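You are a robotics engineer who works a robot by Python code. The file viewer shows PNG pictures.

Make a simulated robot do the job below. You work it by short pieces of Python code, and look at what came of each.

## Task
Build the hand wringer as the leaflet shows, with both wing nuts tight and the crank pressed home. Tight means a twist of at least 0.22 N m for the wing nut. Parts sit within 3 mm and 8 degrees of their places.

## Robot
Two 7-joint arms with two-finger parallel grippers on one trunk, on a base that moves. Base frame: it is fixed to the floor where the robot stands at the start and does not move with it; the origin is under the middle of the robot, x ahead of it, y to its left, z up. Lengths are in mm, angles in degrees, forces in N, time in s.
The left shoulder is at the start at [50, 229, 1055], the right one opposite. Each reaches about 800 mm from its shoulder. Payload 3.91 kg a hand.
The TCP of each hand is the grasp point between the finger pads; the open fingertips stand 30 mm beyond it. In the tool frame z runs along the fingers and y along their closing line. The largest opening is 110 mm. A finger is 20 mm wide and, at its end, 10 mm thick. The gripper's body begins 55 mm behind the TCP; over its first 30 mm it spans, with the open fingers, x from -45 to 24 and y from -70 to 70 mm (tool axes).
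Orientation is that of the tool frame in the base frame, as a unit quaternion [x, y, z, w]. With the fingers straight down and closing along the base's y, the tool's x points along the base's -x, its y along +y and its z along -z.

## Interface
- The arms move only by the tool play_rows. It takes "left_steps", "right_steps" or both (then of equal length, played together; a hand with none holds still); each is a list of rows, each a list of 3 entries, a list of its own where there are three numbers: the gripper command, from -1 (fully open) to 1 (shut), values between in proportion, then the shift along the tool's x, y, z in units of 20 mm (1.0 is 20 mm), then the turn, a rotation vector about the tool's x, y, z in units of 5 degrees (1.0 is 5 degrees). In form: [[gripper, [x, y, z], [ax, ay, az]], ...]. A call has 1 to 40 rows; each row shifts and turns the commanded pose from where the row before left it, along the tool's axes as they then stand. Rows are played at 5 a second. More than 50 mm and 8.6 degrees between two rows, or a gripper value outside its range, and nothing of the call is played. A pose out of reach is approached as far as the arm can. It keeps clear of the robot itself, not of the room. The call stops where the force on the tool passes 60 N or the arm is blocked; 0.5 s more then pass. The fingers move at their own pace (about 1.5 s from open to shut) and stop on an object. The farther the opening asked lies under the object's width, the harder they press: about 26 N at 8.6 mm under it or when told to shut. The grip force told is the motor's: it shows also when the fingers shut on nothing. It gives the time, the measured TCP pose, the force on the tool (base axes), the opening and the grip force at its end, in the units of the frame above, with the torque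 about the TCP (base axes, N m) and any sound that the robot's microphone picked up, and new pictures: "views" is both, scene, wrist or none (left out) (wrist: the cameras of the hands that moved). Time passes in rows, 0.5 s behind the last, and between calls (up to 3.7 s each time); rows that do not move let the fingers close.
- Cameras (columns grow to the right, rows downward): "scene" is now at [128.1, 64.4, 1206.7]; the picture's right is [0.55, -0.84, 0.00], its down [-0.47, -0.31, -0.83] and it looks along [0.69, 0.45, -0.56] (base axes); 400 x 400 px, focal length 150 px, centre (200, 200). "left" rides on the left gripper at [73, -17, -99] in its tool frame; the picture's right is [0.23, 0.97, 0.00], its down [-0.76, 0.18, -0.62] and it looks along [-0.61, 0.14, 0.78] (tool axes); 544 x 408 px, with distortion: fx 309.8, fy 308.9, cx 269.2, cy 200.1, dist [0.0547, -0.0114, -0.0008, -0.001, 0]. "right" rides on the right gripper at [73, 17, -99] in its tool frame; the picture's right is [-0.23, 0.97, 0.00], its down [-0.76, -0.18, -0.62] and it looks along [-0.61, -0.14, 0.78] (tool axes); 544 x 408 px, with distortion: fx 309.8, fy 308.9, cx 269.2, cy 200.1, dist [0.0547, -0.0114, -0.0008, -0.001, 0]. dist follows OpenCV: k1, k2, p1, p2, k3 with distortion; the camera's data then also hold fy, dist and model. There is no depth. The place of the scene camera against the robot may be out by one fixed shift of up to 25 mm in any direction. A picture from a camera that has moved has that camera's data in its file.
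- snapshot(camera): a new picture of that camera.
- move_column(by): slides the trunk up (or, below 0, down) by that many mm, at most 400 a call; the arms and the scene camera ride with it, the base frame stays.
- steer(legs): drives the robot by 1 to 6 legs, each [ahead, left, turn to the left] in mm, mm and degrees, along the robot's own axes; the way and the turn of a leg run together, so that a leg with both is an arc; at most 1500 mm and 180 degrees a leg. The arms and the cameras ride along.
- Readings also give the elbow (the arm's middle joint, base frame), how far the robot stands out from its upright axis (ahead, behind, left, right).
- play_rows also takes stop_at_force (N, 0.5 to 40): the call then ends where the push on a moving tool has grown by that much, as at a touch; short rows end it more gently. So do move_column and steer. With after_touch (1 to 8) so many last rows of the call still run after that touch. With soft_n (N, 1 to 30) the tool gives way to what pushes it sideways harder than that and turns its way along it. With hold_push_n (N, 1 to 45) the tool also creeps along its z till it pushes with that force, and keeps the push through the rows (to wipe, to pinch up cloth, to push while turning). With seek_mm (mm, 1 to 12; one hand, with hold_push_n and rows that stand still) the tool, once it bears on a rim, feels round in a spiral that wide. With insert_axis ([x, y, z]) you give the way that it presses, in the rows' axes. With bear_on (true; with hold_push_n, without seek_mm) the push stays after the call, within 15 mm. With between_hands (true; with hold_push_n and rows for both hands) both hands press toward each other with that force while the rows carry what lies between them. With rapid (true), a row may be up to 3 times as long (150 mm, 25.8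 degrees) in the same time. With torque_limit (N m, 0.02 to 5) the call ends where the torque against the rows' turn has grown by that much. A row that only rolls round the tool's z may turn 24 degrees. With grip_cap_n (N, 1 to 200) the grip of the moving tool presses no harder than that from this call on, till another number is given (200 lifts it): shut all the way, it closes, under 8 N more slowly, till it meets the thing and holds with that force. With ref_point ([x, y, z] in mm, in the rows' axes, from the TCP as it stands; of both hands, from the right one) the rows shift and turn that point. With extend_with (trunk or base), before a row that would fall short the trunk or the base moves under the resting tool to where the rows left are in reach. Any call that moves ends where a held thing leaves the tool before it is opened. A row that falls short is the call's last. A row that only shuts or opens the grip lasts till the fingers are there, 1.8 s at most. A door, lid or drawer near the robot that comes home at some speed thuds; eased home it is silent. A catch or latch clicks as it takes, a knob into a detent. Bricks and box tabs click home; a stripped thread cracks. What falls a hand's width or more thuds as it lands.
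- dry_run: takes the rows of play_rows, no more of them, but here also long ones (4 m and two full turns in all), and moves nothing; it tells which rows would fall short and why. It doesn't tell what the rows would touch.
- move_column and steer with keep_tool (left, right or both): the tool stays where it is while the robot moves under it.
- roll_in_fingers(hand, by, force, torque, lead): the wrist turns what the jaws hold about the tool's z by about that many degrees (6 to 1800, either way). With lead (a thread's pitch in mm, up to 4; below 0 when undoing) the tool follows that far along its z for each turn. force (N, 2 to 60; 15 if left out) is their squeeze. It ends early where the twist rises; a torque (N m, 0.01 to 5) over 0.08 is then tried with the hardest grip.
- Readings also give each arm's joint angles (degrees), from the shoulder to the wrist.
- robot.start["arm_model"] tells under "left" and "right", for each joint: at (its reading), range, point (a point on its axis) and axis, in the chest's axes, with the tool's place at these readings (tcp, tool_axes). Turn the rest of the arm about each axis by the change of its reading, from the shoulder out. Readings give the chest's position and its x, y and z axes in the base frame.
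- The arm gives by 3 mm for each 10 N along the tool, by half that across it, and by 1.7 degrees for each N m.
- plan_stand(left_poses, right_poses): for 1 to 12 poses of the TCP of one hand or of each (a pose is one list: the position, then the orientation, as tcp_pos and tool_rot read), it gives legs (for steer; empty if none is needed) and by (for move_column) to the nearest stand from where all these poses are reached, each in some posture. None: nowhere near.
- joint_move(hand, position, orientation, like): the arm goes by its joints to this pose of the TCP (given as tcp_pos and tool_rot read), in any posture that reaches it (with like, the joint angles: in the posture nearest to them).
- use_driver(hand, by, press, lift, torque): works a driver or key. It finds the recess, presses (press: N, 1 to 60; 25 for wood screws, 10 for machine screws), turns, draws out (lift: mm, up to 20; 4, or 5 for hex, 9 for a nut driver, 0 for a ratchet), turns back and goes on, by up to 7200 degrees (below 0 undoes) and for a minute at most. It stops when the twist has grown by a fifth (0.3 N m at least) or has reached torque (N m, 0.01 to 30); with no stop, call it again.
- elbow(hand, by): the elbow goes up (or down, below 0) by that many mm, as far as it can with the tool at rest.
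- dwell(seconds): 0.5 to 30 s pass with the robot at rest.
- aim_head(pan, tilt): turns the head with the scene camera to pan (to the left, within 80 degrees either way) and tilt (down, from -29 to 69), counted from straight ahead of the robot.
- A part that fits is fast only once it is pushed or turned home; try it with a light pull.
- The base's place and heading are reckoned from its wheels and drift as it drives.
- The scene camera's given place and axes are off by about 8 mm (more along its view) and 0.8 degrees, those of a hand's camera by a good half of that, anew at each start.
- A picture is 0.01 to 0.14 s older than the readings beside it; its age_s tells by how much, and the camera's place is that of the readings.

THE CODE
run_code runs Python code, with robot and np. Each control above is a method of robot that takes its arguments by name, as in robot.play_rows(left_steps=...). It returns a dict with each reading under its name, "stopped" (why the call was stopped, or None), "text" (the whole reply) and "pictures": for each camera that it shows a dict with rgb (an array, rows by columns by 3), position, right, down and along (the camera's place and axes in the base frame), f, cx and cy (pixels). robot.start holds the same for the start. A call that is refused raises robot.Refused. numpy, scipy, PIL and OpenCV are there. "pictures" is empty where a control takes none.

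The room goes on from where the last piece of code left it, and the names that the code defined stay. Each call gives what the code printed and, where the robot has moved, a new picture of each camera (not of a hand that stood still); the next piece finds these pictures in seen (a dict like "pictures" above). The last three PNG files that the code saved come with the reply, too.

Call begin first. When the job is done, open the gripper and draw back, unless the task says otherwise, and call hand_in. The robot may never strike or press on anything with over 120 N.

Request:
begin()

```text
The code runs in /workdir/runs/start0.
clock: 0.0
left_tcp_pos: [286.8, 385.7, 1044.9]
left_tool_rot: [-0.001, 1.0, 0.0, 0.001]
left_force: [-0.4, 0.4, -0.1]
left_ft_torque: [-0.03, 0.01, -0.02]
left_width: 110.4
left_finger_force: 0.0
left_joint angles: [21.6, 106.9, 6.0, 121.0, 118.9, -104.7, 32.5]
left_elbow: [35.3, 526.8, 1146.8]
right_tcp_pos: [351.3, 29.9, 1067.2]
right_tool_rot: [0.001, 1.0, 0.0, -0.001]
right_force: [-0.2, -0.2, -0.2]
right_ft_torque: [-0.01, 0.01, -0.03]
right_width: 110.2
right_finger_force: 0.2
right_joint angles: [102.3, 5.8, -65.3, 93.9, -74.7, 114.3, -85.9]
right_elbow: [354.3, -242.2, 1130.0]
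trunk travel left (down, up): [-275.0, 228.0]
robot x, y, heading: [-2.0, 1.7, -0.2]
stands out: [413.0, 295.0, 595.0, 301.0]
chest position: [-0.3, 0.4, 1055.6]
chest axes: [[1.0, 0.0, 0.0], [0.0, 1.0, 0.0], [0.0, 0.0, 1.0]]
head pan, tilt: [33.1, 34.1]
at 0 s; pictures: scene, right, left
```

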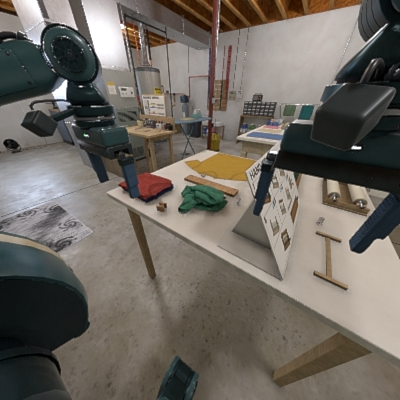

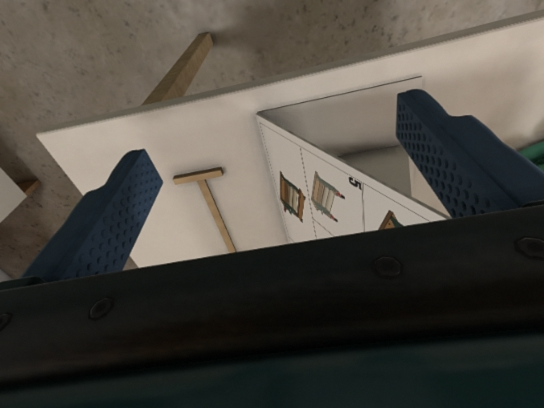

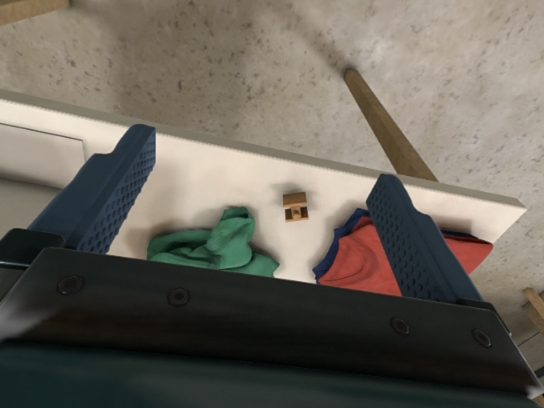

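```python
import pprint
s=robot.start
for k,v in s.items():
    if k=='pictures':
        for c,p in v.items(): print(c,{a:(b if a!='rgb' else b.shape) for a,b in p.items()})
    else: print(k,':',v)
print([m for m in dir(robot) if not m.startswith('_')])
```

```text
stopped : None
text : clock: 0.0
left_tcp_pos: [286.8, 385.7, 1044.9]
left_tool_rot: [-0.001, 1.0, 0.0, 0.001]
left_force: [-0.4, 0.4, -0.1]
left_ft_torque: [-0.03, 0.01, -0.02]
left_width: 110.4
left_finger_force: 0.0
left_joint angles: [21.6, 106.9, 6.0, 121.0, 118.9, -104.7, 32.5]
left_elbow: [35.3, 526.8, 1146.8]
right_tcp_pos: [351.3, 29.9, 1067.2]
right_tool_rot: [0.001, 1.0, 0.0, -0.001]
right_force: [-0.2, -0.2, -0.2]
right_ft_torque: [-0.01, 0.01, -0.03]
right_width: 110.2
right_finger_force: 0.2
right_joint angles: [102.3, 5.8, -65.3, 93.9, -74.7, 114.3, -85.9]
right_elbow: [354.3, -242.2, 1130.0]
trunk travel left (down, up): [-275.0, 228.0]
robot x, y, heading: [-2.0, 1.7, -0.2]
stands out: [413.0, 295.0, 595.0, 301.0]
chest position: [-0.3, 0.4, 1055.6]
chest axes: [[1.0, 0.0, 0.0], [0.0, 1.0, 0.0], [0.0, 0.0, 1.0]]
head pan, tilt: [33.1, 34.1]
clock : 0.0
left_tcp_pos : [286.8, 385.7, 1044.9]
left_tool_rot : [-0.001, 1.0, 0.0, 0.001]
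left_force : [-0.4, 0.4, -0.1]
left_ft_torque : [-0.03, 0.01, -0.02]
left_width : 110.4
left_finger_force : 0.0
left_joint angles : [21.6, 106.9, 6.0, 121.0, 118.9, -104.7, 32.5]
left_elbow : [35.3, 526.8, 1146.8]
right_tcp_pos : [351.3, 29.9, 1067.2]
right_tool_rot : [0.001, 1.0, 0.0, -0.001]
right_force : [-0.2, -0.2, -0.2]
right_ft_torque : [-0.01, 0.01, -0.03]
right_width : 110.2
right_finger_force : 0.2
right_joint angles : [102.3, 5.8, -65.3, 93.9, -74.7, 114.3, -85.9]
right_elbow : [354.3, -242.2, 1130.0]
trunk travel left (down, up) : [-275.0, 228.0]
robot x, y, heading : [-2.0, 1.7, -0.2]
stands out : [413.0, 295.0, 595.0, 301.0]
chest position : [-0.3, 0.4, 1055.6]
chest axes : [[1.0, 0.0, 0.0], [0.0, 1.0, 0.0], [0.0, 0.0, 1.0]]
head pan, tilt : [33.1, 34.1]
scene {'position': array([ 128.1,   64.4, 1206.7]), 'right': array([ 0.5461, -0.8377,  0.    ]), 'down': array([-0.4694, -0.306 , -0.8283]), 'along': array([ 0.6939,  0.4523, -0.5603]), 'f': 149.5, 'cx': 200.0, 'cy': 200.0, 'age_s': 0.098, 'rgb': (400, 400, 3)}
right {'position': array([ 277. ,   46.1, 1166.2]), 'right': array([0.2268, 0.974 , 0.001 ]), 'down': array([ 0.7619, -0.178 ,  0.6228]), 'along': array([ 0.6067, -0.1404, -0.7824]), 'f': 309.8, 'cx': 269.2, 'cy': 200.1, 'fy': 308.9, 'dist': array([ 0.0547, -0.0114, -0.0008, -0.001 ,  0.    ]), 'model': 'radial', 'age_s': 0.092, 'rgb': (408, 544, 3)}
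left {'position': array([ 213.7,  368.6, 1142.2]), 'right': array([-2.272e-01,  9.738e-01,  3.000e-04]), 'down': array([0.7617, 0.1775, 0.6231]), 'along': array([ 0.6067,  0.1418, -0.7821]), 'f': 309.8, 'cx': 269.2, 'cy': 200.1, 'fy': 308.9, 'dist': array([ 0.0547, -0.0114, -0.0008, -0.001 ,  0.    ]), 'model': 'radial', 'age_s': 0.114, 'rgb': (408, 544, 3)}
arm_model : {'left': {'at': [21.58, 106.88, 5.99, 120.95, 118.91, -104.68, 32.48], 'range': [[-66.0, 170.0], [-23.0, 147.0], [-147.0, 147.0], [2.0, 144.0], [-164.0, 164.0], [-115.0, 115.0], [-172.0, 172.0]], 'point': [[50.0, 164.6, 0.0], [50.0, 229.0, 0.0], [40.1, 318.0, 25.1], [34.6, 525.0, 92.9], [120.3, 491.4, 126.7], [286.9, 385.7, 178.6], [287.0, 385.7, 123.6]], 'axis': [[0.0, -1.0, 0.0], [0.9299, 0.0, 0.3678], [0.1068, -0.9569, -0.2701], [0.4472, 0.2888, -0.8465], [-0.8165, 0.5182, -0.2545], [-0.5358, -0.8443, 0.0], [-0.0009, 0.0006, 1.0]], 'slides': [False, False, False, False, False, False, False], 'tcp': [287.1, 385.6, -11.4], 'tool_axes': [[-1.0, -0.0014, -0.0009], [-0.0014, 1.0, -0.0006], [0.0009, -0.0006, -1.0]]}, 'right': {'at': [102.29, 5.81, -65.31, 93.93, -74.68, 114.31, -85.87], 'range': [[-66.0, 170.0], [-23.0, 147.0], [-147.0, 147.0], [2.0, 144.0], [-164.0, 164.0], [-115.0, 115.0], [-172.0, 172.0]], 'point': [[50.0, -164.6, 0.0], [50.0, -229.0, 0.0], [140.4, -238.4, 19.7], [351.4, -242.3, 74.2], [364.4, -155.9, 118.6], [351.1, 29.5, 202.7], [351.0, 29.5, 147.7]], 'axis': [[0.0, -1.0, 0.0], [0.2129, 0.0, -0.9771], [0.972, -0.1013, 0.2118], [-0.2348, -0.4156, 0.8787], [-0.0656, 0.9087, 0.4122], [-0.9974, -0.0721, 0.0001], [-0.0001, 0.0005, -1.0]], 'slides': [False, False, False, False, False, False, False], 'tcp': [351.0, 29.6, 12.7], 'tool_axes': [[-1.0, -0.0001, 0.0001], [-0.0001, 1.0, 0.0005], [-0.0001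, 0.0005, -1.0]]}}
['Refused', 'start']
at 0 s; pictures: none, as the robot has not moved
```

```python
import numpy as np, cv2, os
from PIL import Image
from scipy.spatial.transform import Rotation as Rot
np.set_printoptions(precision=2,suppress=True,linewidth=150)
def save(p,name,scale=2,crop=None):
    im=p['rgb'] if isinstance(p,dict) else p
    if crop is not None:
        x0,y0,x1,y1=crop; im=im[y0:y1,x0:x1]
    im=cv2.resize(np.ascontiguousarray(im),None,fx=scale,fy=scale,interpolation=cv2.INTER_CUBIC)
    Image.fromarray(im).save(name+'.png')
P={}
P['s0']=robot.start['pictures']['scene'];P['r0']=robot.start['pictures']['right'];P['l0']=robot.start['pictures']['left']
r=robot.aim_head(pan=0,tilt=40); P['s1']=r['pictures']['scene']; save(P['s1'],'a',2.5)
r=robot.aim_head(pan=-35,tilt=35); P['s2']=r['pictures']['scene']; save(P['s2'],'b',2.5)
save(P['s0'],'c',2.5)
print(r['text'])
```

```text
clock: 2.8
left_tcp_pos: [286.8, 385.7, 1044.9]
left_tool_rot: [-0.001, 1.0, 0.0, 0.001]
left_force: [0.6, 0.7, 0.9]
left_ft_torque: [-0.01, 0.06, 0.01]
left_width: 110.4
left_finger_force: 0.0
left_joint angles: [21.6, 106.9, 6.0, 121.0, 118.9, -104.7, 32.5]
left_elbow: [35.3, 526.8, 1146.8]
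right_tcp_pos: [351.3, 29.9, 1067.2]
right_tool_rot: [0.001, 1.0, 0.0, -0.001]
right_force: [-0.9, 0.1, 0.4]
right_ft_torque: [0.01, 0.06, 0.02]
right_width: 110.2
right_finger_force: 0.0
right_joint angles: [102.3, 5.8, -65.3, 93.9, -74.7, 114.3, -85.9]
right_elbow: [354.3, -242.2, 1130.0]
trunk travel left (down, up): [-275.0, 228.0]
robot x, y, heading: [-2.0, 1.7, -0.2]
stands out: [413.0, 295.0, 595.0, 301.0]
chest position: [-0.3, 0.4, 1055.6]
chest axes: [[1.0, 0.0, 0.0], [0.0, 1.0, 0.0], [0.0, 0.0, 1.0]]
head pan, tilt: [-34.9, 35.1]
at 3 s; pictures: scene, a.png, b.png, c.png
```

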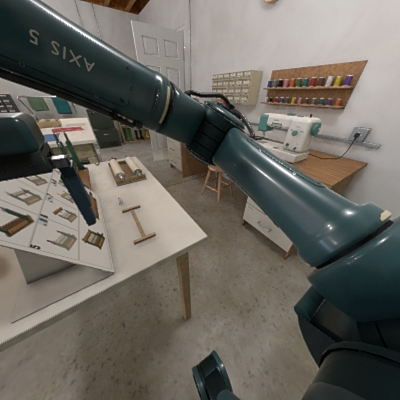

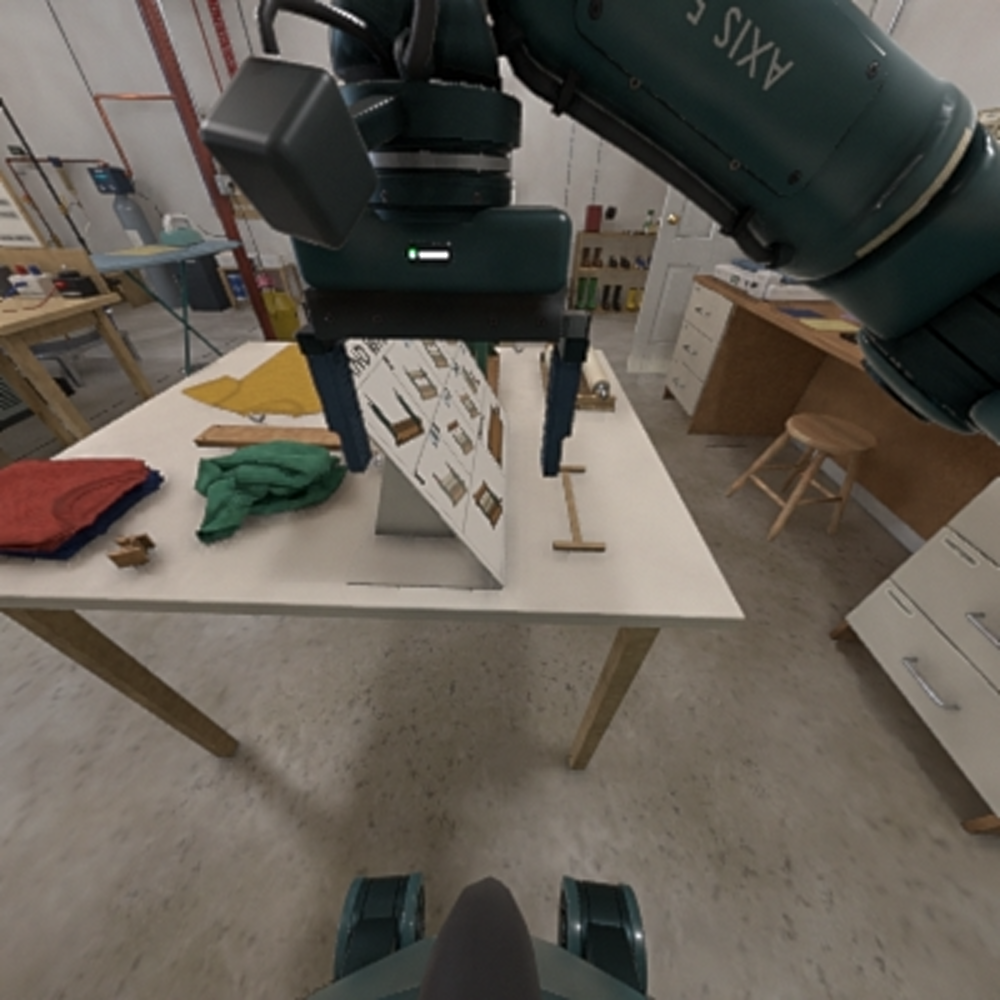

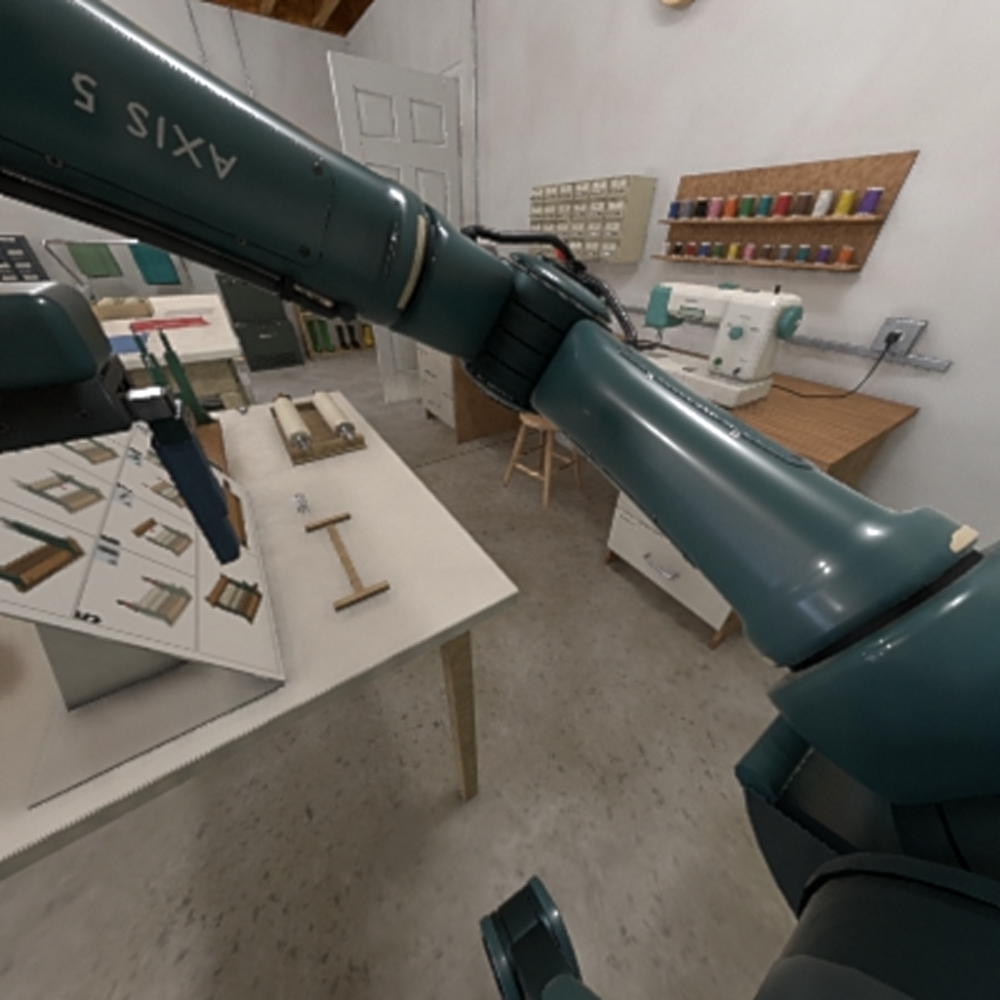

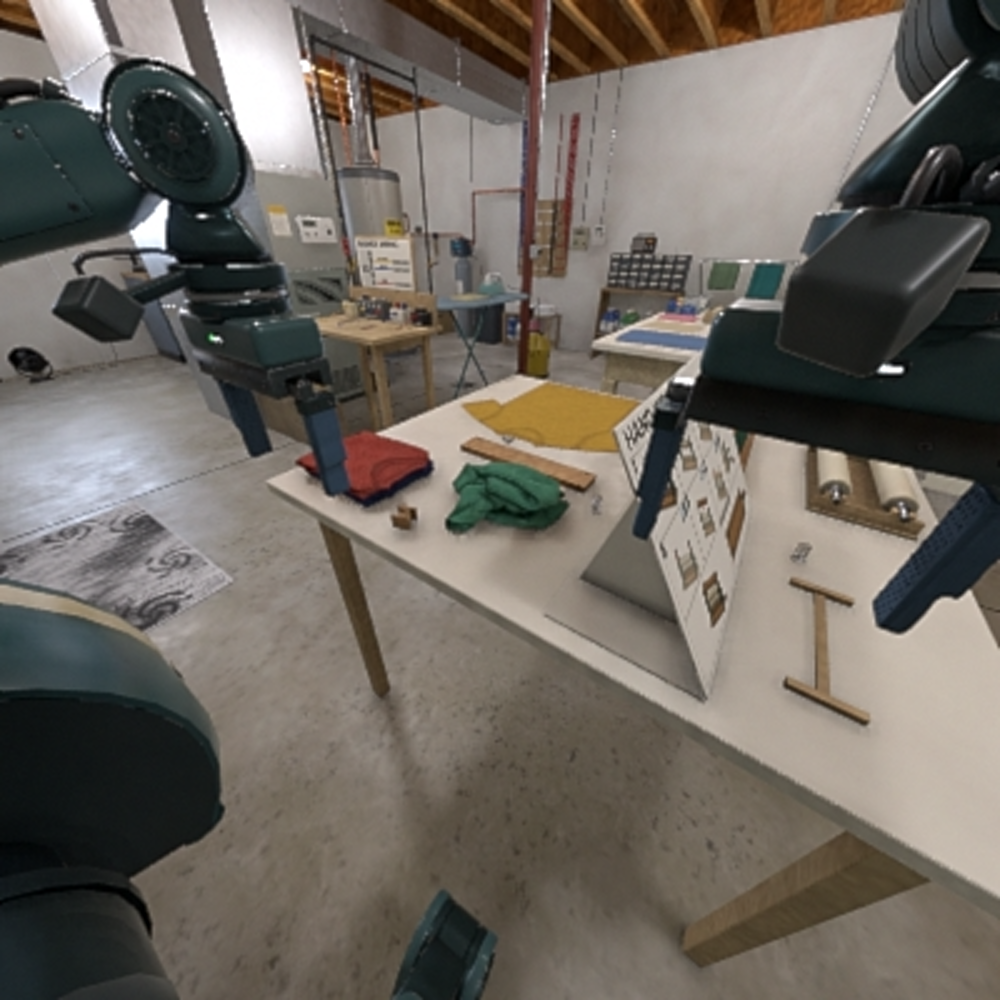

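```python
def ray(p,u,v):
    if 'dist' in p:
        K=np.array([[p['f'],0,p['cx']],[0,p['fy'],p['cy']],[0,0,1]])
        xy=cv2.undistortPoints(np.array([[[u,v]]],float),K,np.array(p['dist'],float))[0,0]
    else:
        xy=[(u-p['cx'])/p['f'],(v-p['cy'])/p['f']]
    d=np.array(p['along'])+xy[0]*np.array(p['right'])+xy[1]*np.array(p['down'])
    return np.array(p['position'],float),d/np.linalg.norm(d)
def onz(p,u,v,z):
    o,d=ray(p,u,v); return o+d*(z-o[2])/d[2]
def tri(obs):
    A=np.zeros((3,3));b=np.zeros(3);rs=[]
    for p,u,v in obs:
        o,d=ray(p,u,v);M=np.eye(3)-np.outer(d,d);A+=M;b+=M@o;rs.append((o,M))
    x=np.linalg.solve(A,b)
    return x,[round(float(np.linalg.norm(M@(x-o))),1) for o,M in rs]
def proj(p,X):
    X=np.atleast_2d(X).astype(float)-np.array(p['position'])
    c=np.stack([X@p['right'],X@p['down'],X@p['along']],1)
    if 'dist' in p:
        K=np.array([[p['f'],0,p['cx']],[0,p['fy'],p['cy']],[0,0,1]])
        return cv2.projectPoints(c,np.zeros(3),np.zeros(3),K,np.array(p['dist'],float))[0][:,0]
    return np.stack([p['cx']+p['f']*c[:,0]/c[:,2],p['cy']+p['f']*c[:,1]/c[:,2]],1)
print(tri([(P['s1'],297,247),(P['r0'],37,133),(P['s2'],207,237)]))
print(tri([(P['s0'],107,192.5),(P['l0'],526,207)]))
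print(tri([(P['s0'],161,207),(P['l0'],295,207),(P['s1'],53,221)]))
for nm,u,v in [('farR',330,393),]:
    print(nm,onz(P['s2'],u/2.5,v/2.5,740))
for nm,u,v in [('stool',547,505),('stool',503,487),('stool',580,490),('desk foot',715,645),('desk foot2',610,560),('desk far',460,442),('desk far2',425,415),('leg',467,797)]:
    print(nm,onz(P['s2'],u/2.5,v/2.5,0))
for nm,u,v in [('stool',775,537),('stool',728,495),('stool',833,535),('desk foot',975,828),('desk foot2',838,635),('desk far',690,432),('leg',577,765),('leg',230,752)]:
    print(nm,onz(P['s1'],u/2.5,v/2.5,0))
```

```text
(array([ 392.09, -283.25,  803.83]), [2.8, 6.2, 4.8])
(array([364.66, 685.81, 880.54]), [0.8, 0.8])
(array([448.5 , 456.31, 847.28]), [3.4, 2.1, 4.8])
farR [1581.68 -326.26  740.  ]
stool [ 1345.04 -1234.26     0.  ]
stool [ 1631.82 -1140.54     0.  ]
stool [ 1348.56 -1490.23     0.  ]
desk foot [  340.06 -1164.38     0.  ]
desk foot2 [  853.95 -1188.34     0.  ]
desk far [ 2293.57 -1229.63     0.  ]
desk far2 [ 2895.53 -1242.19     0.  ]
leg [ 466.91 -199.61    0.  ]
stool [ 1312.55 -1221.45     0.  ]
stool [ 1608.04 -1149.94     0.  ]
stool [ 1325.49 -1488.04     0.  ]
desk foot [  327.62 -1154.22     0.  ]
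desk foot2 [  838.05 -1173.92     0.  ]
desk far [ 2241.34 -1203.3     -0.  ]
leg [ 455.07 -206.83    0.  ]
leg [483.59 745.42   0.  ]
at 3 s; pictures: none, as the robot has not moved
```

```python
R0=np.array([[-1,0,0],[0,1,0],[0,0,-1.]])
def Rz(a): return Rot.from_euler('z',a,degrees=True).as_matrix()
def Ry(a): return Rot.from_euler('y',a,degrees=True).as_matrix()
def Rx(a): return Rot.from_euler('x',a,degrees=True).as_matrix()
def ori(yaw=0,pitch=0,roll=0): return Rz(yaw)@Ry(-pitch)@R0@Rz(roll)
def quat(R): return Rot.from_matrix(R).as_quat().tolist()
S={'last':None}; G={'left':-1.0,'right':-1.0}
def upd(r):
    S['last']=r; return r
def pose(h):
    r=S['last']; return np.array(r[h+'_tcp_pos'],float),Rot.from_quat(r[h+'_tool_rot']).as_matrix()
def brief(r=None,h=None):
    r=r or S['last']
    for k in ([h] if h else ['left','right']):
        R=Rot.from_quat(r[k+'_tool_rot']).as_matrix()
        print(k,'p',r[k+'_tcp_pos'],'z',R[:,2].round(3).tolist(),'y',R[:,1].round(3).tolist(),'F',r[k+'_force'],'T',r[k+'_ft_torque'],'w',r[k+'_width'],'g',r[k+'_finger_force'],'q',r[k+'_joint angles'])
    if r.get('stopped'): print('STOPPED:',r['stopped'])
    for ln in r['text'].split('\n'):
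        key=ln.split(':')[0]
        if not(key.startswith('left_') or key.startswith('right_') or key in('clock','trunk travel left (down, up)','robot x, y, heading','stands out','chest position','chest axes','head pan, tilt')): print('  >',ln)
def mkrows(p0,Ra,p1,Rb,g,step=25,astep=6,n=None):
    dp=np.array(p1,float)-p0; rv=Rot.from_matrix(Ra.T@Rb).as_rotvec()
    if n is None: n=max(1,int(np.ceil(max(np.linalg.norm(dp)/step,np.degrees(np.linalg.norm(rv))/astep))))
    rows=[];R=Ra.copy()
    for i in range(n):
        rows.append([float(g),(R.T@dp/n/20).tolist(),(np.degrees(rv)/n/5).tolist()])
        R=R@Rot.from_rotvec(rv/n).as_matrix()
    return rows
def pathrows(h,wps,g=None,step=25,astep=6):
    p,R=pose(h); rows=[]
    g=G[h] if g is None else g
    for w in wps:
        p1=p if w[0] is None else np.array(w[0],float); R1=R if w[1] is None else w[1]
        rows+=mkrows(p,R,p1,R1,g,step,astep); p,R=p1,R1
    return rows
def dry(h,p=None,R=None,wps=None):
    rows=pathrows(h,wps or [(p,R)],step=60,astep=12)
    r=robot.dry_run(**{h+'_steps':rows}); print('DRY',h,r['text'][:600]); return r
def go(h,p=None,R=None,g=None,step=25,astep=6,wps=None,quiet=False,**kw):
    if g is not None: G[h]=g
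    rows=pathrows(h,wps or [(p,R)],None,step,astep)
    for i in range(0,len(rows),40):
        r=upd(robot.play_rows(**{h+'_steps':rows[i:i+40]},**kw))
        if r['stopped']: break
    if not quiet or r['stopped']: brief(r,h)
    return r
def rel(h,d,**kw):
    p,R=pose(h); return go(h,p+np.array(d,float),None,**kw)
def snap(c,name=None):
    r=robot.snapshot(camera=c); p=r['pictures'][c]
    if name: P[name]=p
    return p
upd(robot.move_column(by=120)); brief()
print(S['last']['text'])
for u,v in [(502,585),(348,582),(742,618),(580,547),(572,468),(590,405)]: print(onz(P['s1'],u/2.5,v/2.5,830))
dry('right',[560,-280,1130],ori(90,25))
```

```text
left p [287.1, 385.5, 1162.5] z [0.002, 0.0, -1.0] y [-0.002, 1.0, -0.0] F [-0.5, 0.5, -0.2] T [-0.01, -0.05, 0.0] w 110.4 g 0.0 q [21.9, 106.7, 5.7, 121.1, 118.8, -104.7, 32.6]
right p [351.4, 28.9, 1185.6] z [-0.002, 0.0, -1.0] y [0.002, 1.0, -0.0] F [-0.2, -0.3, 0.0] T [0.01, -0.02, 0.02] w 110.2 g 0.0 q [102.1, 5.9, -65.4, 94.1, -74.8, 114.2, -85.8]
clock: 4.8
left_tcp_pos: [287.1, 385.5, 1162.5]
left_tool_rot: [-0.001, 1.0, 0.0, 0.001]
left_force: [-0.5, 0.5, -0.2]
left_ft_torque: [-0.01, -0.05, 0.0]
left_width: 110.4
left_finger_force: 0.0
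left_joint angles: [21.9, 106.7, 5.7, 121.1, 118.8, -104.7, 32.6]
left_elbow: [33.9, 526.6, 1267.8]
right_tcp_pos: [351.4, 28.9, 1185.6]
right_tool_rot: [0.001, 1.0, 0.0, -0.001]
right_force: [-0.2, -0.3, 0.0]
right_ft_torque: [0.01, -0.02, 0.02]
right_width: 110.2
right_finger_force: 0.0
right_joint angles: [102.1, 5.9, -65.4, 94.1, -74.8, 114.2, -85.8]
right_elbow: [350.1, -244.4, 1249.4]
trunk travel left (down, up): [-395.0, 108.0]
robot x, y, heading: [-2.0, 1.7, -0.2]
stands out: [414.0, 295.0, 596.0, 302.0]
chest position: [-1.0, -0.5, 1174.7]
chest axes: [[1.0, 0.0, -0.0001], [0.0, 1.0, 0.0], [0.0001, 0.0, 1.0]]
head pan, tilt: [-34.9, 35.1]
[418.6   -1.69 830.  ]
[422.69 183.73 830.  ]
[ 374.49 -266.45  830.  ]
[ 480.24 -104.86  830.  ]
[ 661.18 -120.67  830.  ]
[ 899.39 -194.61  830.  ]
DRY right right hand would fall short: row 5, 6, 7, 8 (row 5: joint 7 at its end (1 is at the shoulder); short by 15.0 mm and 4.0 degrees; another posture of the arm reaches the last pose; with extend_with the robot looks for a place from which the rows are in reach)
at 5 s; pictures: scene, right, left
```

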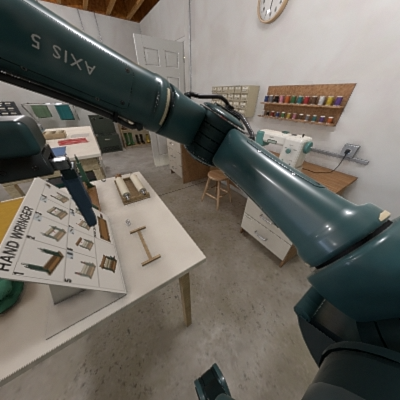

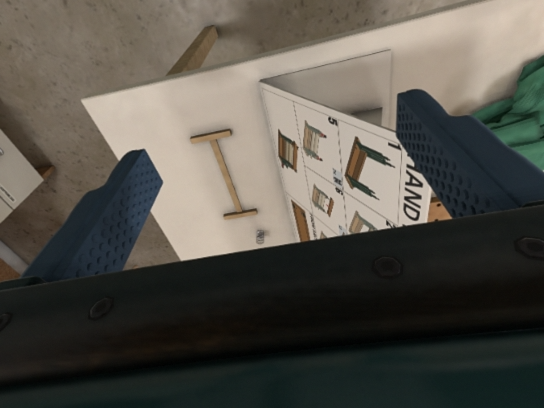

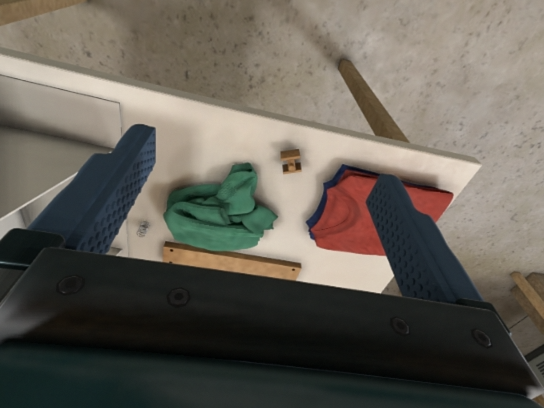

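```python
from scipy.optimize import least_squares
AM=robot.start['arm_model']
def fk(h,q,full=False):
    m=AM[h]; R=np.eye(3); t=np.zeros(3); pts=[]
    for i in range(7):
        a=np.array(m['axis'][i]);a=a/np.linalg.norm(a);c=np.array(m['point'][i])
        pts.append(R@c+t)
        Ri=Rot.from_rotvec(a*np.radians(q[i]-m['at'][i])).as_matrix()
        t=R@(c-Ri@c)+t; R=R@Ri
    p=R@np.array(m['tcp'])+t; Rt=R@np.array(m['tool_axes']).T
    return (p,Rt,pts) if full else (p,Rt)
def chest():
    r=S['last']; return np.array(r['chest position'],float),np.array(r['chest axes'],float).T
def ik(h,p,R,q0,ch=None,w=0.02,mid=0.0):
    c,C=ch or chest(); pl=C.T@(np.array(p,float)-c); Rl=C.T@R
    rg=np.array(AM[h]['range']); q0=np.clip(np.array(q0,float),rg[:,0]+2,rg[:,1]-2)
    def f(q):
        pp,RR=fk(h,q)
        x=(q-rg.mean(1))/(rg[:,1]-rg[:,0])*2
        return np.r_[pp-pl,np.degrees(Rot.from_matrix(Rl.T@RR).as_rotvec())*3,w*(q-q0),mid*x**4]
    s=least_squares(f,q0,bounds=(rg[:,0]+1,rg[:,1]-1),max_nfev=60)
    e=f(s.x); q=s.x
    return q,np.linalg.norm(e[:6]),min((q-rg[:,0]).min(),(rg[:,1]-q).min())
def iks(h,p,R,n=14,ch=None,show=True):
    rg=np.array(AM[h]['range']); rs=np.random.RandomState(0); out=[]
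    c,C=ch or chest()
    for i in range(n):
        q0=rg[:,0]+(rg[:,1]-rg[:,0])*(0.1+0.8*rs.rand(7))
        q,e,m=ik(h,p,R,q0,ch,w=0.002,mid=1.5)
        if e<3 and not any(np.abs(q-o[0]).max()<15 for o in out): out.append((q,e,m,C@fk(h,q,True)[2][3]+c))
    out.sort(key=lambda o:-o[2])
    if show:
        for o in out: print('  q',o[0].round(0),'margin %.0f'%o[2],'elbow',o[3].round(0))
    return out
for h in ['left','right']:
    p,R=fk(h,S['last'][h+'_joint angles']); print(p+chest()[0],pose(h)[0])
import time;t=time.time()
iks('right',[560,-280,1130],ori(90,25));print(time.time()-t)
print(); iks('right',[400,-200,1130],ori(0,0))
print(); iks('left',[400,200,1130],ori(0,0))
```

```text
[ 285.82  385.   1162.58] [ 287.1  385.5 1162.5]
[ 350.23   28.9  1185.86] [ 351.4   28.9 1185.6]
  q [ 110.   44. -102.   62.  -55.   91.  110.] margin 24 elbow [ 272. -431. 1252.]
  q [102.  45. -86.  62. 116. -96. -67.] margin 19 elbow [ 279. -433. 1224.]
  q [123. -11. 127.  62.  67.  98.  52.] margin 12 elbow [ 315. -189. 1330.]
  q [ 122.  -11.  127.   62. -112.  -98. -128.] margin 12 elbow [ 316. -187. 1329.]
4.429620981216431

  q [ 125.   48. -105.  110.  -65.   93. -120.] margin 22 elbow [ 233. -449. 1296.]
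  q [ 124.   49. -104.  110.  115.  -94.   60.] margin 21 elbow [ 234. -449. 1293.]
  q [ -41.  136.   57.  110.  -57.   83. -126.] margin 11 elbow [ 212. -433. 1344.]

  q [ 125.   49. -105.  110.  -65.   93. -121.] margin 22 elbow [ 232.  448. 1295.]
  q [ 124.   49. -104.  110.  115.  -94.   60.] margin 21 elbow [ 234.  449. 1292.]
  q [ -41.  136.   57.  110.  -57.   83. -126.] margin 11 elbow [ 211.  433. 1344.]
at 5 s; pictures: none, as the robot has not moved
```

```python
def jm(h,p,R,like=None):
    kw={} if like is None else {'like':[float(x) for x in like]}
    r=upd(robot.joint_move(hand=h,position=[float(x) for x in p],orientation=quat(R),**kw)); brief(r,h); return r
go('right',[430,-220,1190],ori(0,0))
jm('right',[600,-150,1130],ori(90,25),[110,44,-102,62,-55,91,110])
p=snap('right','lf1'); save(p['rgb'][::-1,::-1],'a',2.5)
```

```text
right p [429.3, -218.0, 1192.3] z [-0.002, 0.002, -1.0] y [0.002, 1.0, 0.002] F [-0.5, -0.1, 0.3] T [-0.01, 0.01, 0.02] w 110.2 g 0.1 q [120.6, 46.2, -92.5, 97.1, -65.9, 106.4, -126.0]
  > right joints allow a turn about the tool's z of: [320.0, -50.0]
right p [599.0, -149.6, 1129.1] z [0.0, 0.425, -0.905] y [-1.0, 0.0, 0.0] F [0.0, 0.8, 0.0] T [0.0, 0.0, -0.03] w 110.2 g 0.0 q [105.0, 26.2, -95.2, 53.2, -57.9, 87.3, 118.5]
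at 13 s; pictures: scene, right, a.png
```

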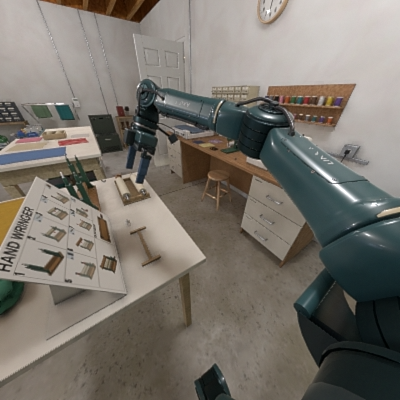

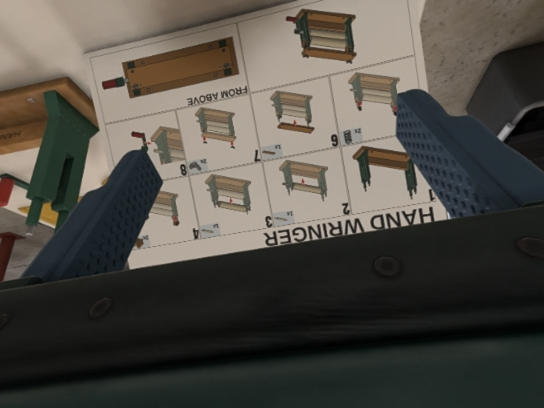

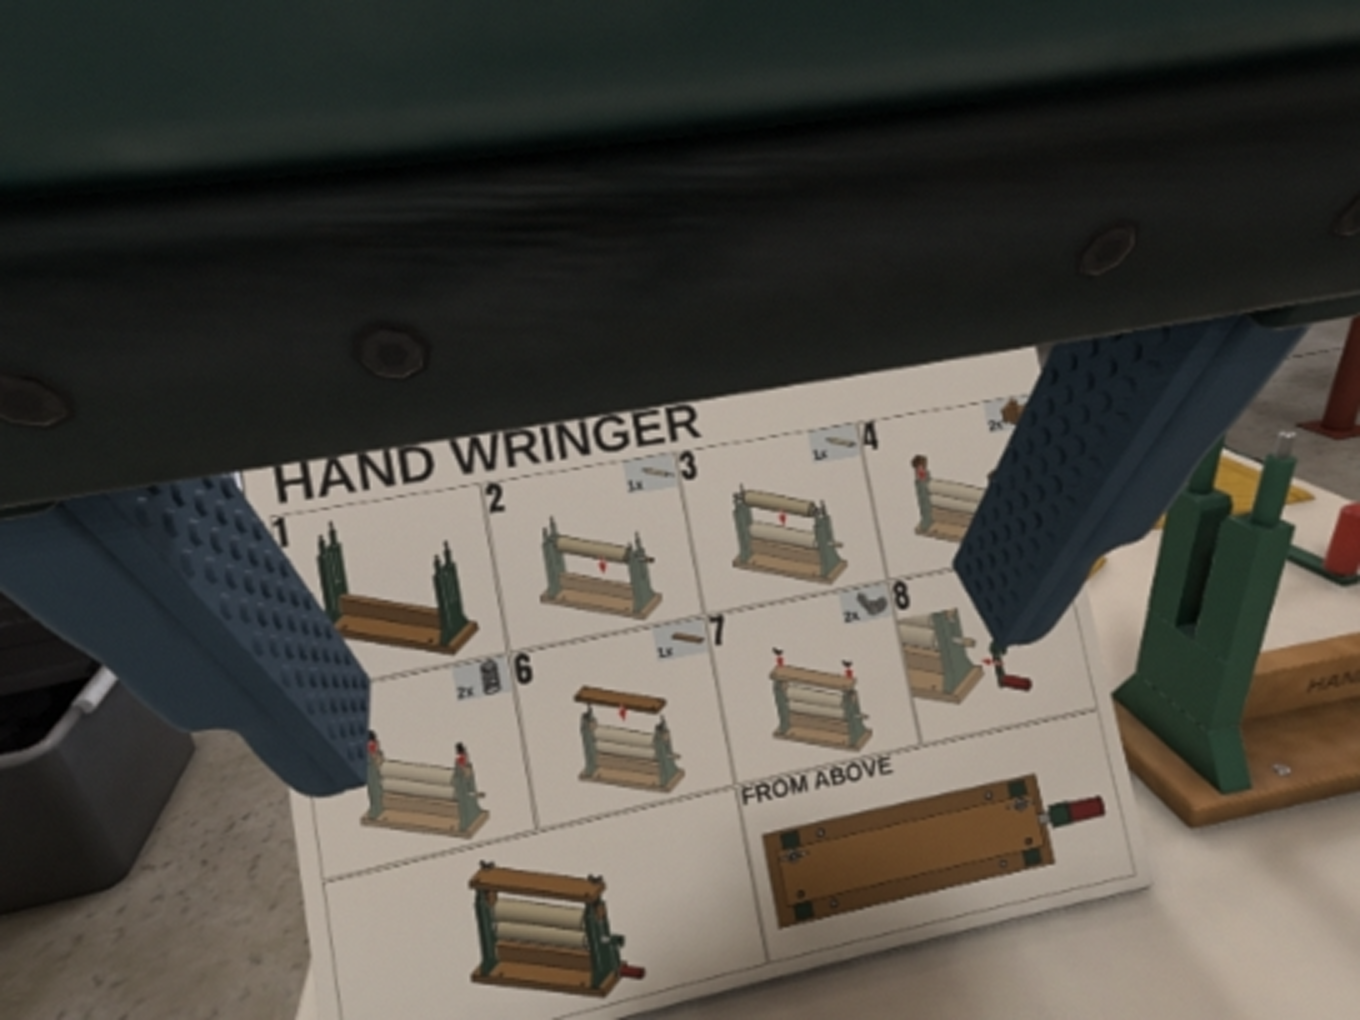

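```python
go('right',[590,-130,1080],ori(90,45))
p=snap('right','lf2'); save(p['rgb'],'a',2.5)
save(P['lf1'],'b',2.5)
```

```text
right p [592.1, -130.9, 1079.2] z [0.002, 0.707, -0.707] y [-1.0, 0.002, -0.001] F [0.0, -0.6, 0.2] T [0.01, 0.03, 0.03] w 110.2 g 0.0 q [92.8, 34.3, -87.9, 62.2, -49.2, 73.9, 113.5]
  > right joints allow a turn about the tool's z of: [80.0, -290.0]
at 14 s; pictures: scene, right, a.png, b.png
```

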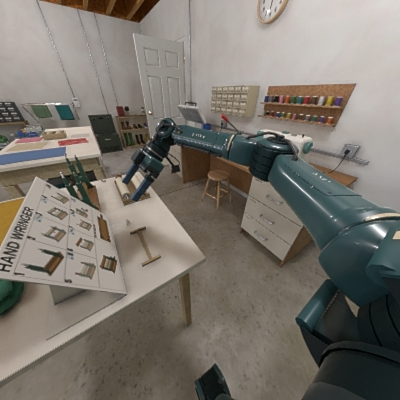

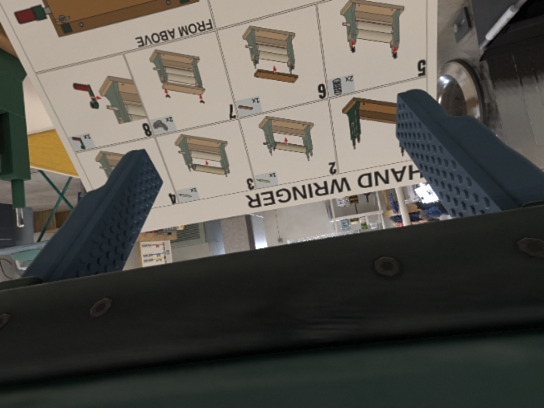

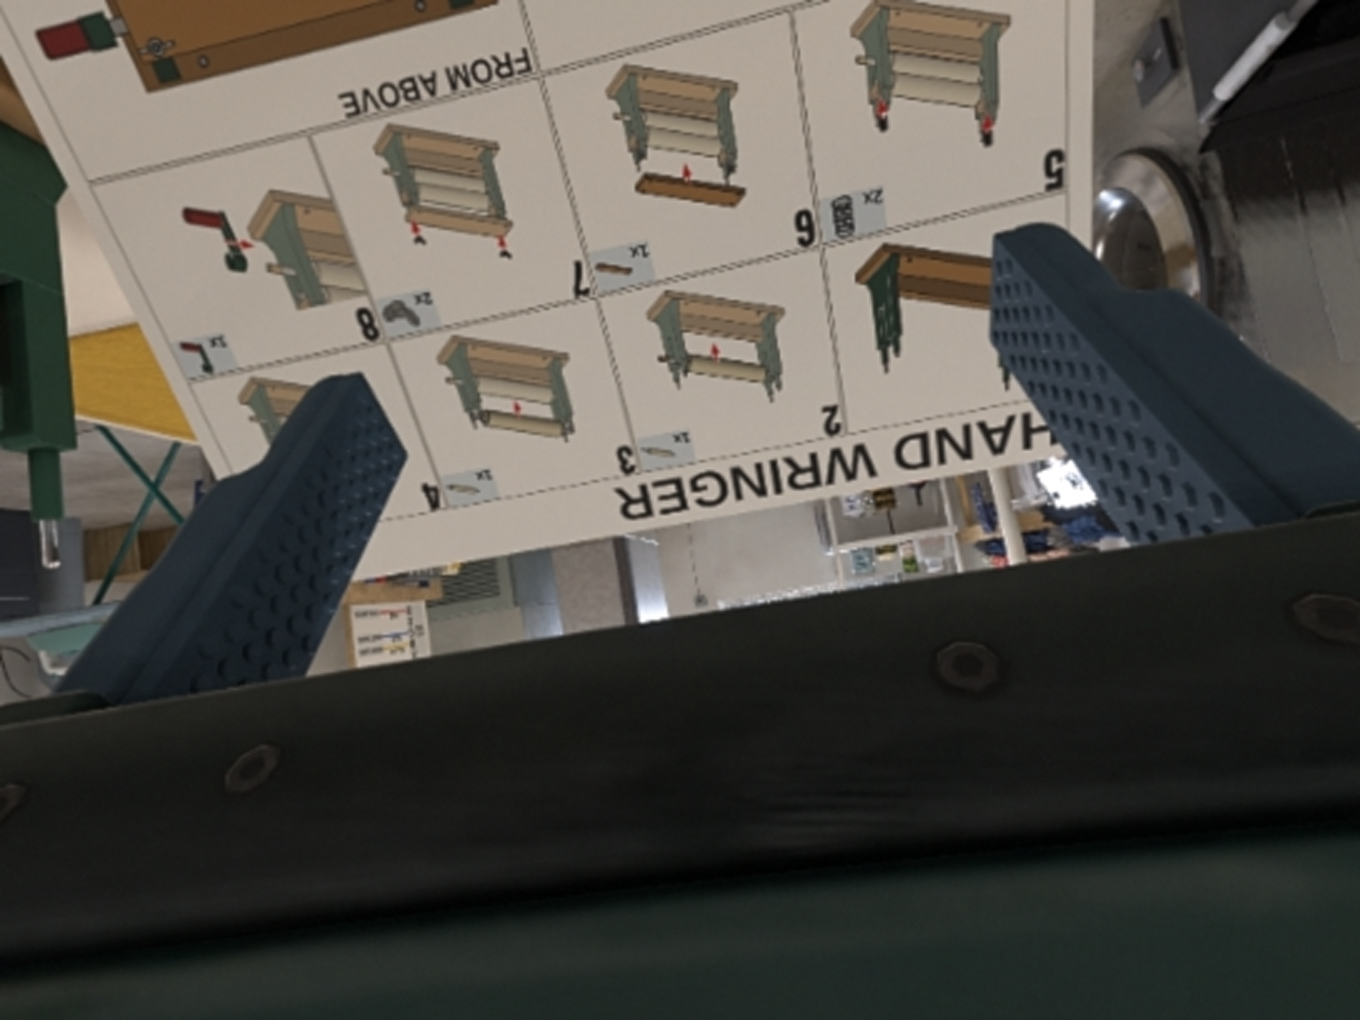

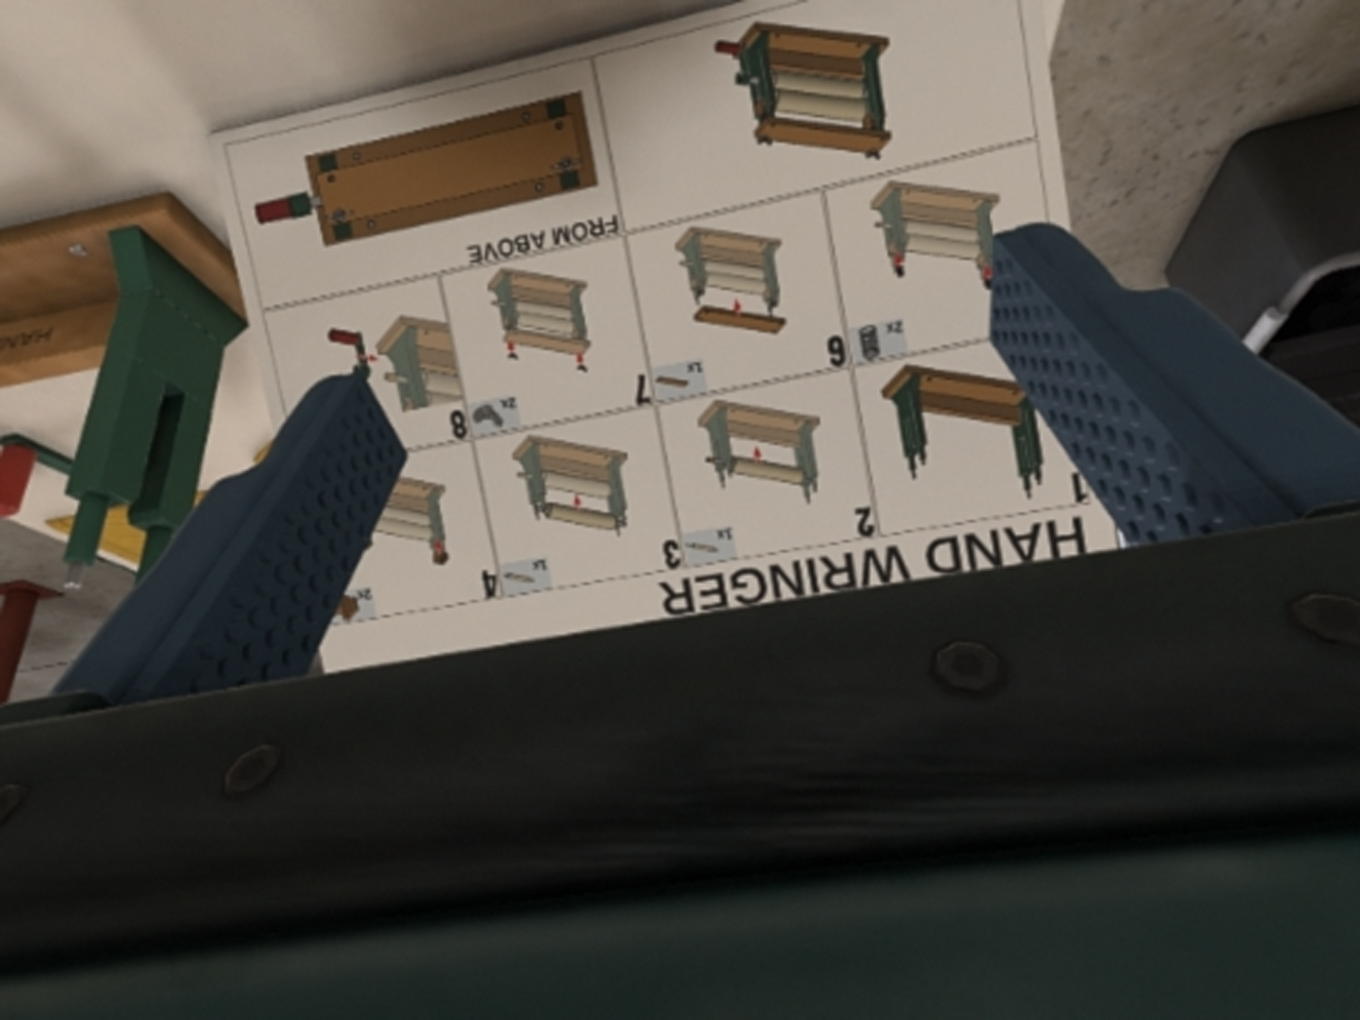

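```python
def T2(a,pa,b,pb,sc=2.5):
    return tri([(P[a],(pa[0]+.5)/sc-.5,(pa[1]+.5)/sc-.5),(P[b],(pb[0]+.5)/sc-.5,(pb[1]+.5)/sc-.5)])
pts=[]
for a,b in [((626,232),(541,73)),((824,189),(792,12)),((265,310),(92,183)),((657,404),(596,297)),((852,368),(822,246)),((877,534),(846,436)),((684,566),(637,472)),((500,596),(443,508)),((472,441),(387,343))]:
    x,e=T2('lf1',a,'lf2',b); print(x,e); pts.append(x)
pts=np.array(pts);c=pts.mean(0);u,s_,vt=np.linalg.svd(pts-c);LN=vt[2]*np.sign(vt[2][2]);LC=c;print(c,LN,s_)
def onplane(p,u,v,c,n):
    o,d=ray(p,u,v);return o+d*((c-o)@n)/(d@n)
print(onplane(P['lf1'],212/2.5,133/2.5,LC,LN),onplane(P['lf2'],355/2.5,580/2.5,LC,LN))
print('stud',T2('lf1',(70,588),'lf2',(52,567)))
```

```text
[637.55  29.2  883.81] [0.5, 0.5]
[538.18  27.06 888.67] [0.1, 0.1]
[838.9   29.33 882.06] [1.1, 1.1]
[638.99  75.15 959.13] [0.2, 0.2]
[537.51  82.78 955.94] [0.3, 0.3]
[ 540.18  115.75 1035.21] [0.8, 0.8]
[ 641.58  121.28 1032.69] [0.0, 0.0]
[ 743.98  119.6  1032.78] [0.4, 0.4]
[741.67  77.2  958.31] [0.9, 0.9]
[650.95  75.26 958.73] [ 0.   -0.85  0.52] [303.37 209.46  10.7 ]
[844.84 -19.51 801.27] [ 805.76  137.87 1060.08]
stud (array([ 852.05,   -6.94, 1051.49]), [14.7, 14.7])
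at 14 s; pictures: none, as the robot has not moved
```

```python
CAM={'right':np.array([73,17,-99.]),'left':np.array([73,-17,-99.])}
def lookpose(h,X,R,dist,ang=20):
    d=np.array([-np.sin(np.radians(ang)),-CAM[h][1]/140,np.cos(np.radians(ang))]);d/=np.linalg.norm(d)
    return np.array(X,float)-R@d*dist-R@CAM[h]
def ortho(p,c,ex,ey,w,h,res):
    us=(np.arange(int(w/res))+.5)*res-w/2; vs=(np.arange(int(h/res))+.5)*res-h/2
    U,V=np.meshgrid(us,vs); X=np.array(c,float)+U.reshape(-1,1)*np.array(ex,float)+V.reshape(-1,1)*np.array(ey,float)
    Y=X-np.array(p['position']); cc=np.stack([Y@p['right'],Y@p['down'],Y@p['along']],1)
    x=cc[:,0]/cc[:,2];y=cc[:,1]/cc[:,2]
    if 'dist' in p:
        k1,k2,p1,p2,k3=p['dist'];r2=np.minimum(x*x+y*y,2.5);f=1+k1*r2+k2*r2*r2
        x,y=x*f+2*p1*x*y+p2*(r2+2*x*x),y*f+p1*(r2+2*y*y)+2*p2*x*y
    mx=(p['cx']+p['f']*x).reshape(U.shape).astype(np.float32);my=(p['cy']+p.get('fy',p['f'])*y).reshape(U.shape).astype(np.float32)
    mx[(cc[:,2]<=0).reshape(U.shape)]=-10
    return cv2.remap(np.ascontiguousarray(p['rgb']),mx,my,cv2.INTER_CUBIC)
LV=np.cross(LN,[1,0,0]);LV=-LV if LV[2]>0 else LV;print(LV)
for nm,X in [('a',[540,100,995]),('b',[540,52,920]),('c',[545,8,848])]:
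    X=np.array(X,float);X-=LN*((X-LC)@LN)
    R=ori(90,37);go('right',lookpose('right',X,R,200),R)
    p=snap('right','lf'+nm); save(ortho(p,X,[1,0,0],LV,240,130,0.2),nm,1)
```

```text
[ 0.   -0.52 -0.85]
right p [531.5, 50.5, 1070.9] z [0.002, 0.6, -0.8] y [-1.0, 0.003, -0.0] F [-0.7, -0.3, -0.2] T [0.03, 0.02, 0.0] w 110.2 g 0.0 q [98.4, 17.4, -94.9, 74.2, -59.2, 59.7, 140.4]
  > right joints allow a turn about the tool's z of: [70.0, -310.0]
right p [534.0, 2.6, 992.6] z [-0.002, 0.604, -0.797] y [-1.0, -0.005, -0.002] F [0.5, -0.7, -0.4] T [0.04, -0.02, 0.0] w 110.2 g 0.1 q [90.5, 24.5, -97.3, 77.8, -61.6, 55.1, 133.0]
  > right joints allow a turn about the tool's z of: [70.0, -310.0]
right p [538.1, -43.1, 921.4] z [0.003, 0.602, -0.798] y [-1.0, 0.004, 0.0] F [0.4, -0.2, 0.4] T [0.03, -0.04, 0.02] w 110.2 g 0.0 q [83.0, 29.0, -98.4, 76.4, -62.7, 51.8, 124.6]
  > right joints allow a turn about the tool's z of: [80.0, -300.0]
at 19 s; pictures: scene, right, a.png, b.png, c.png
```

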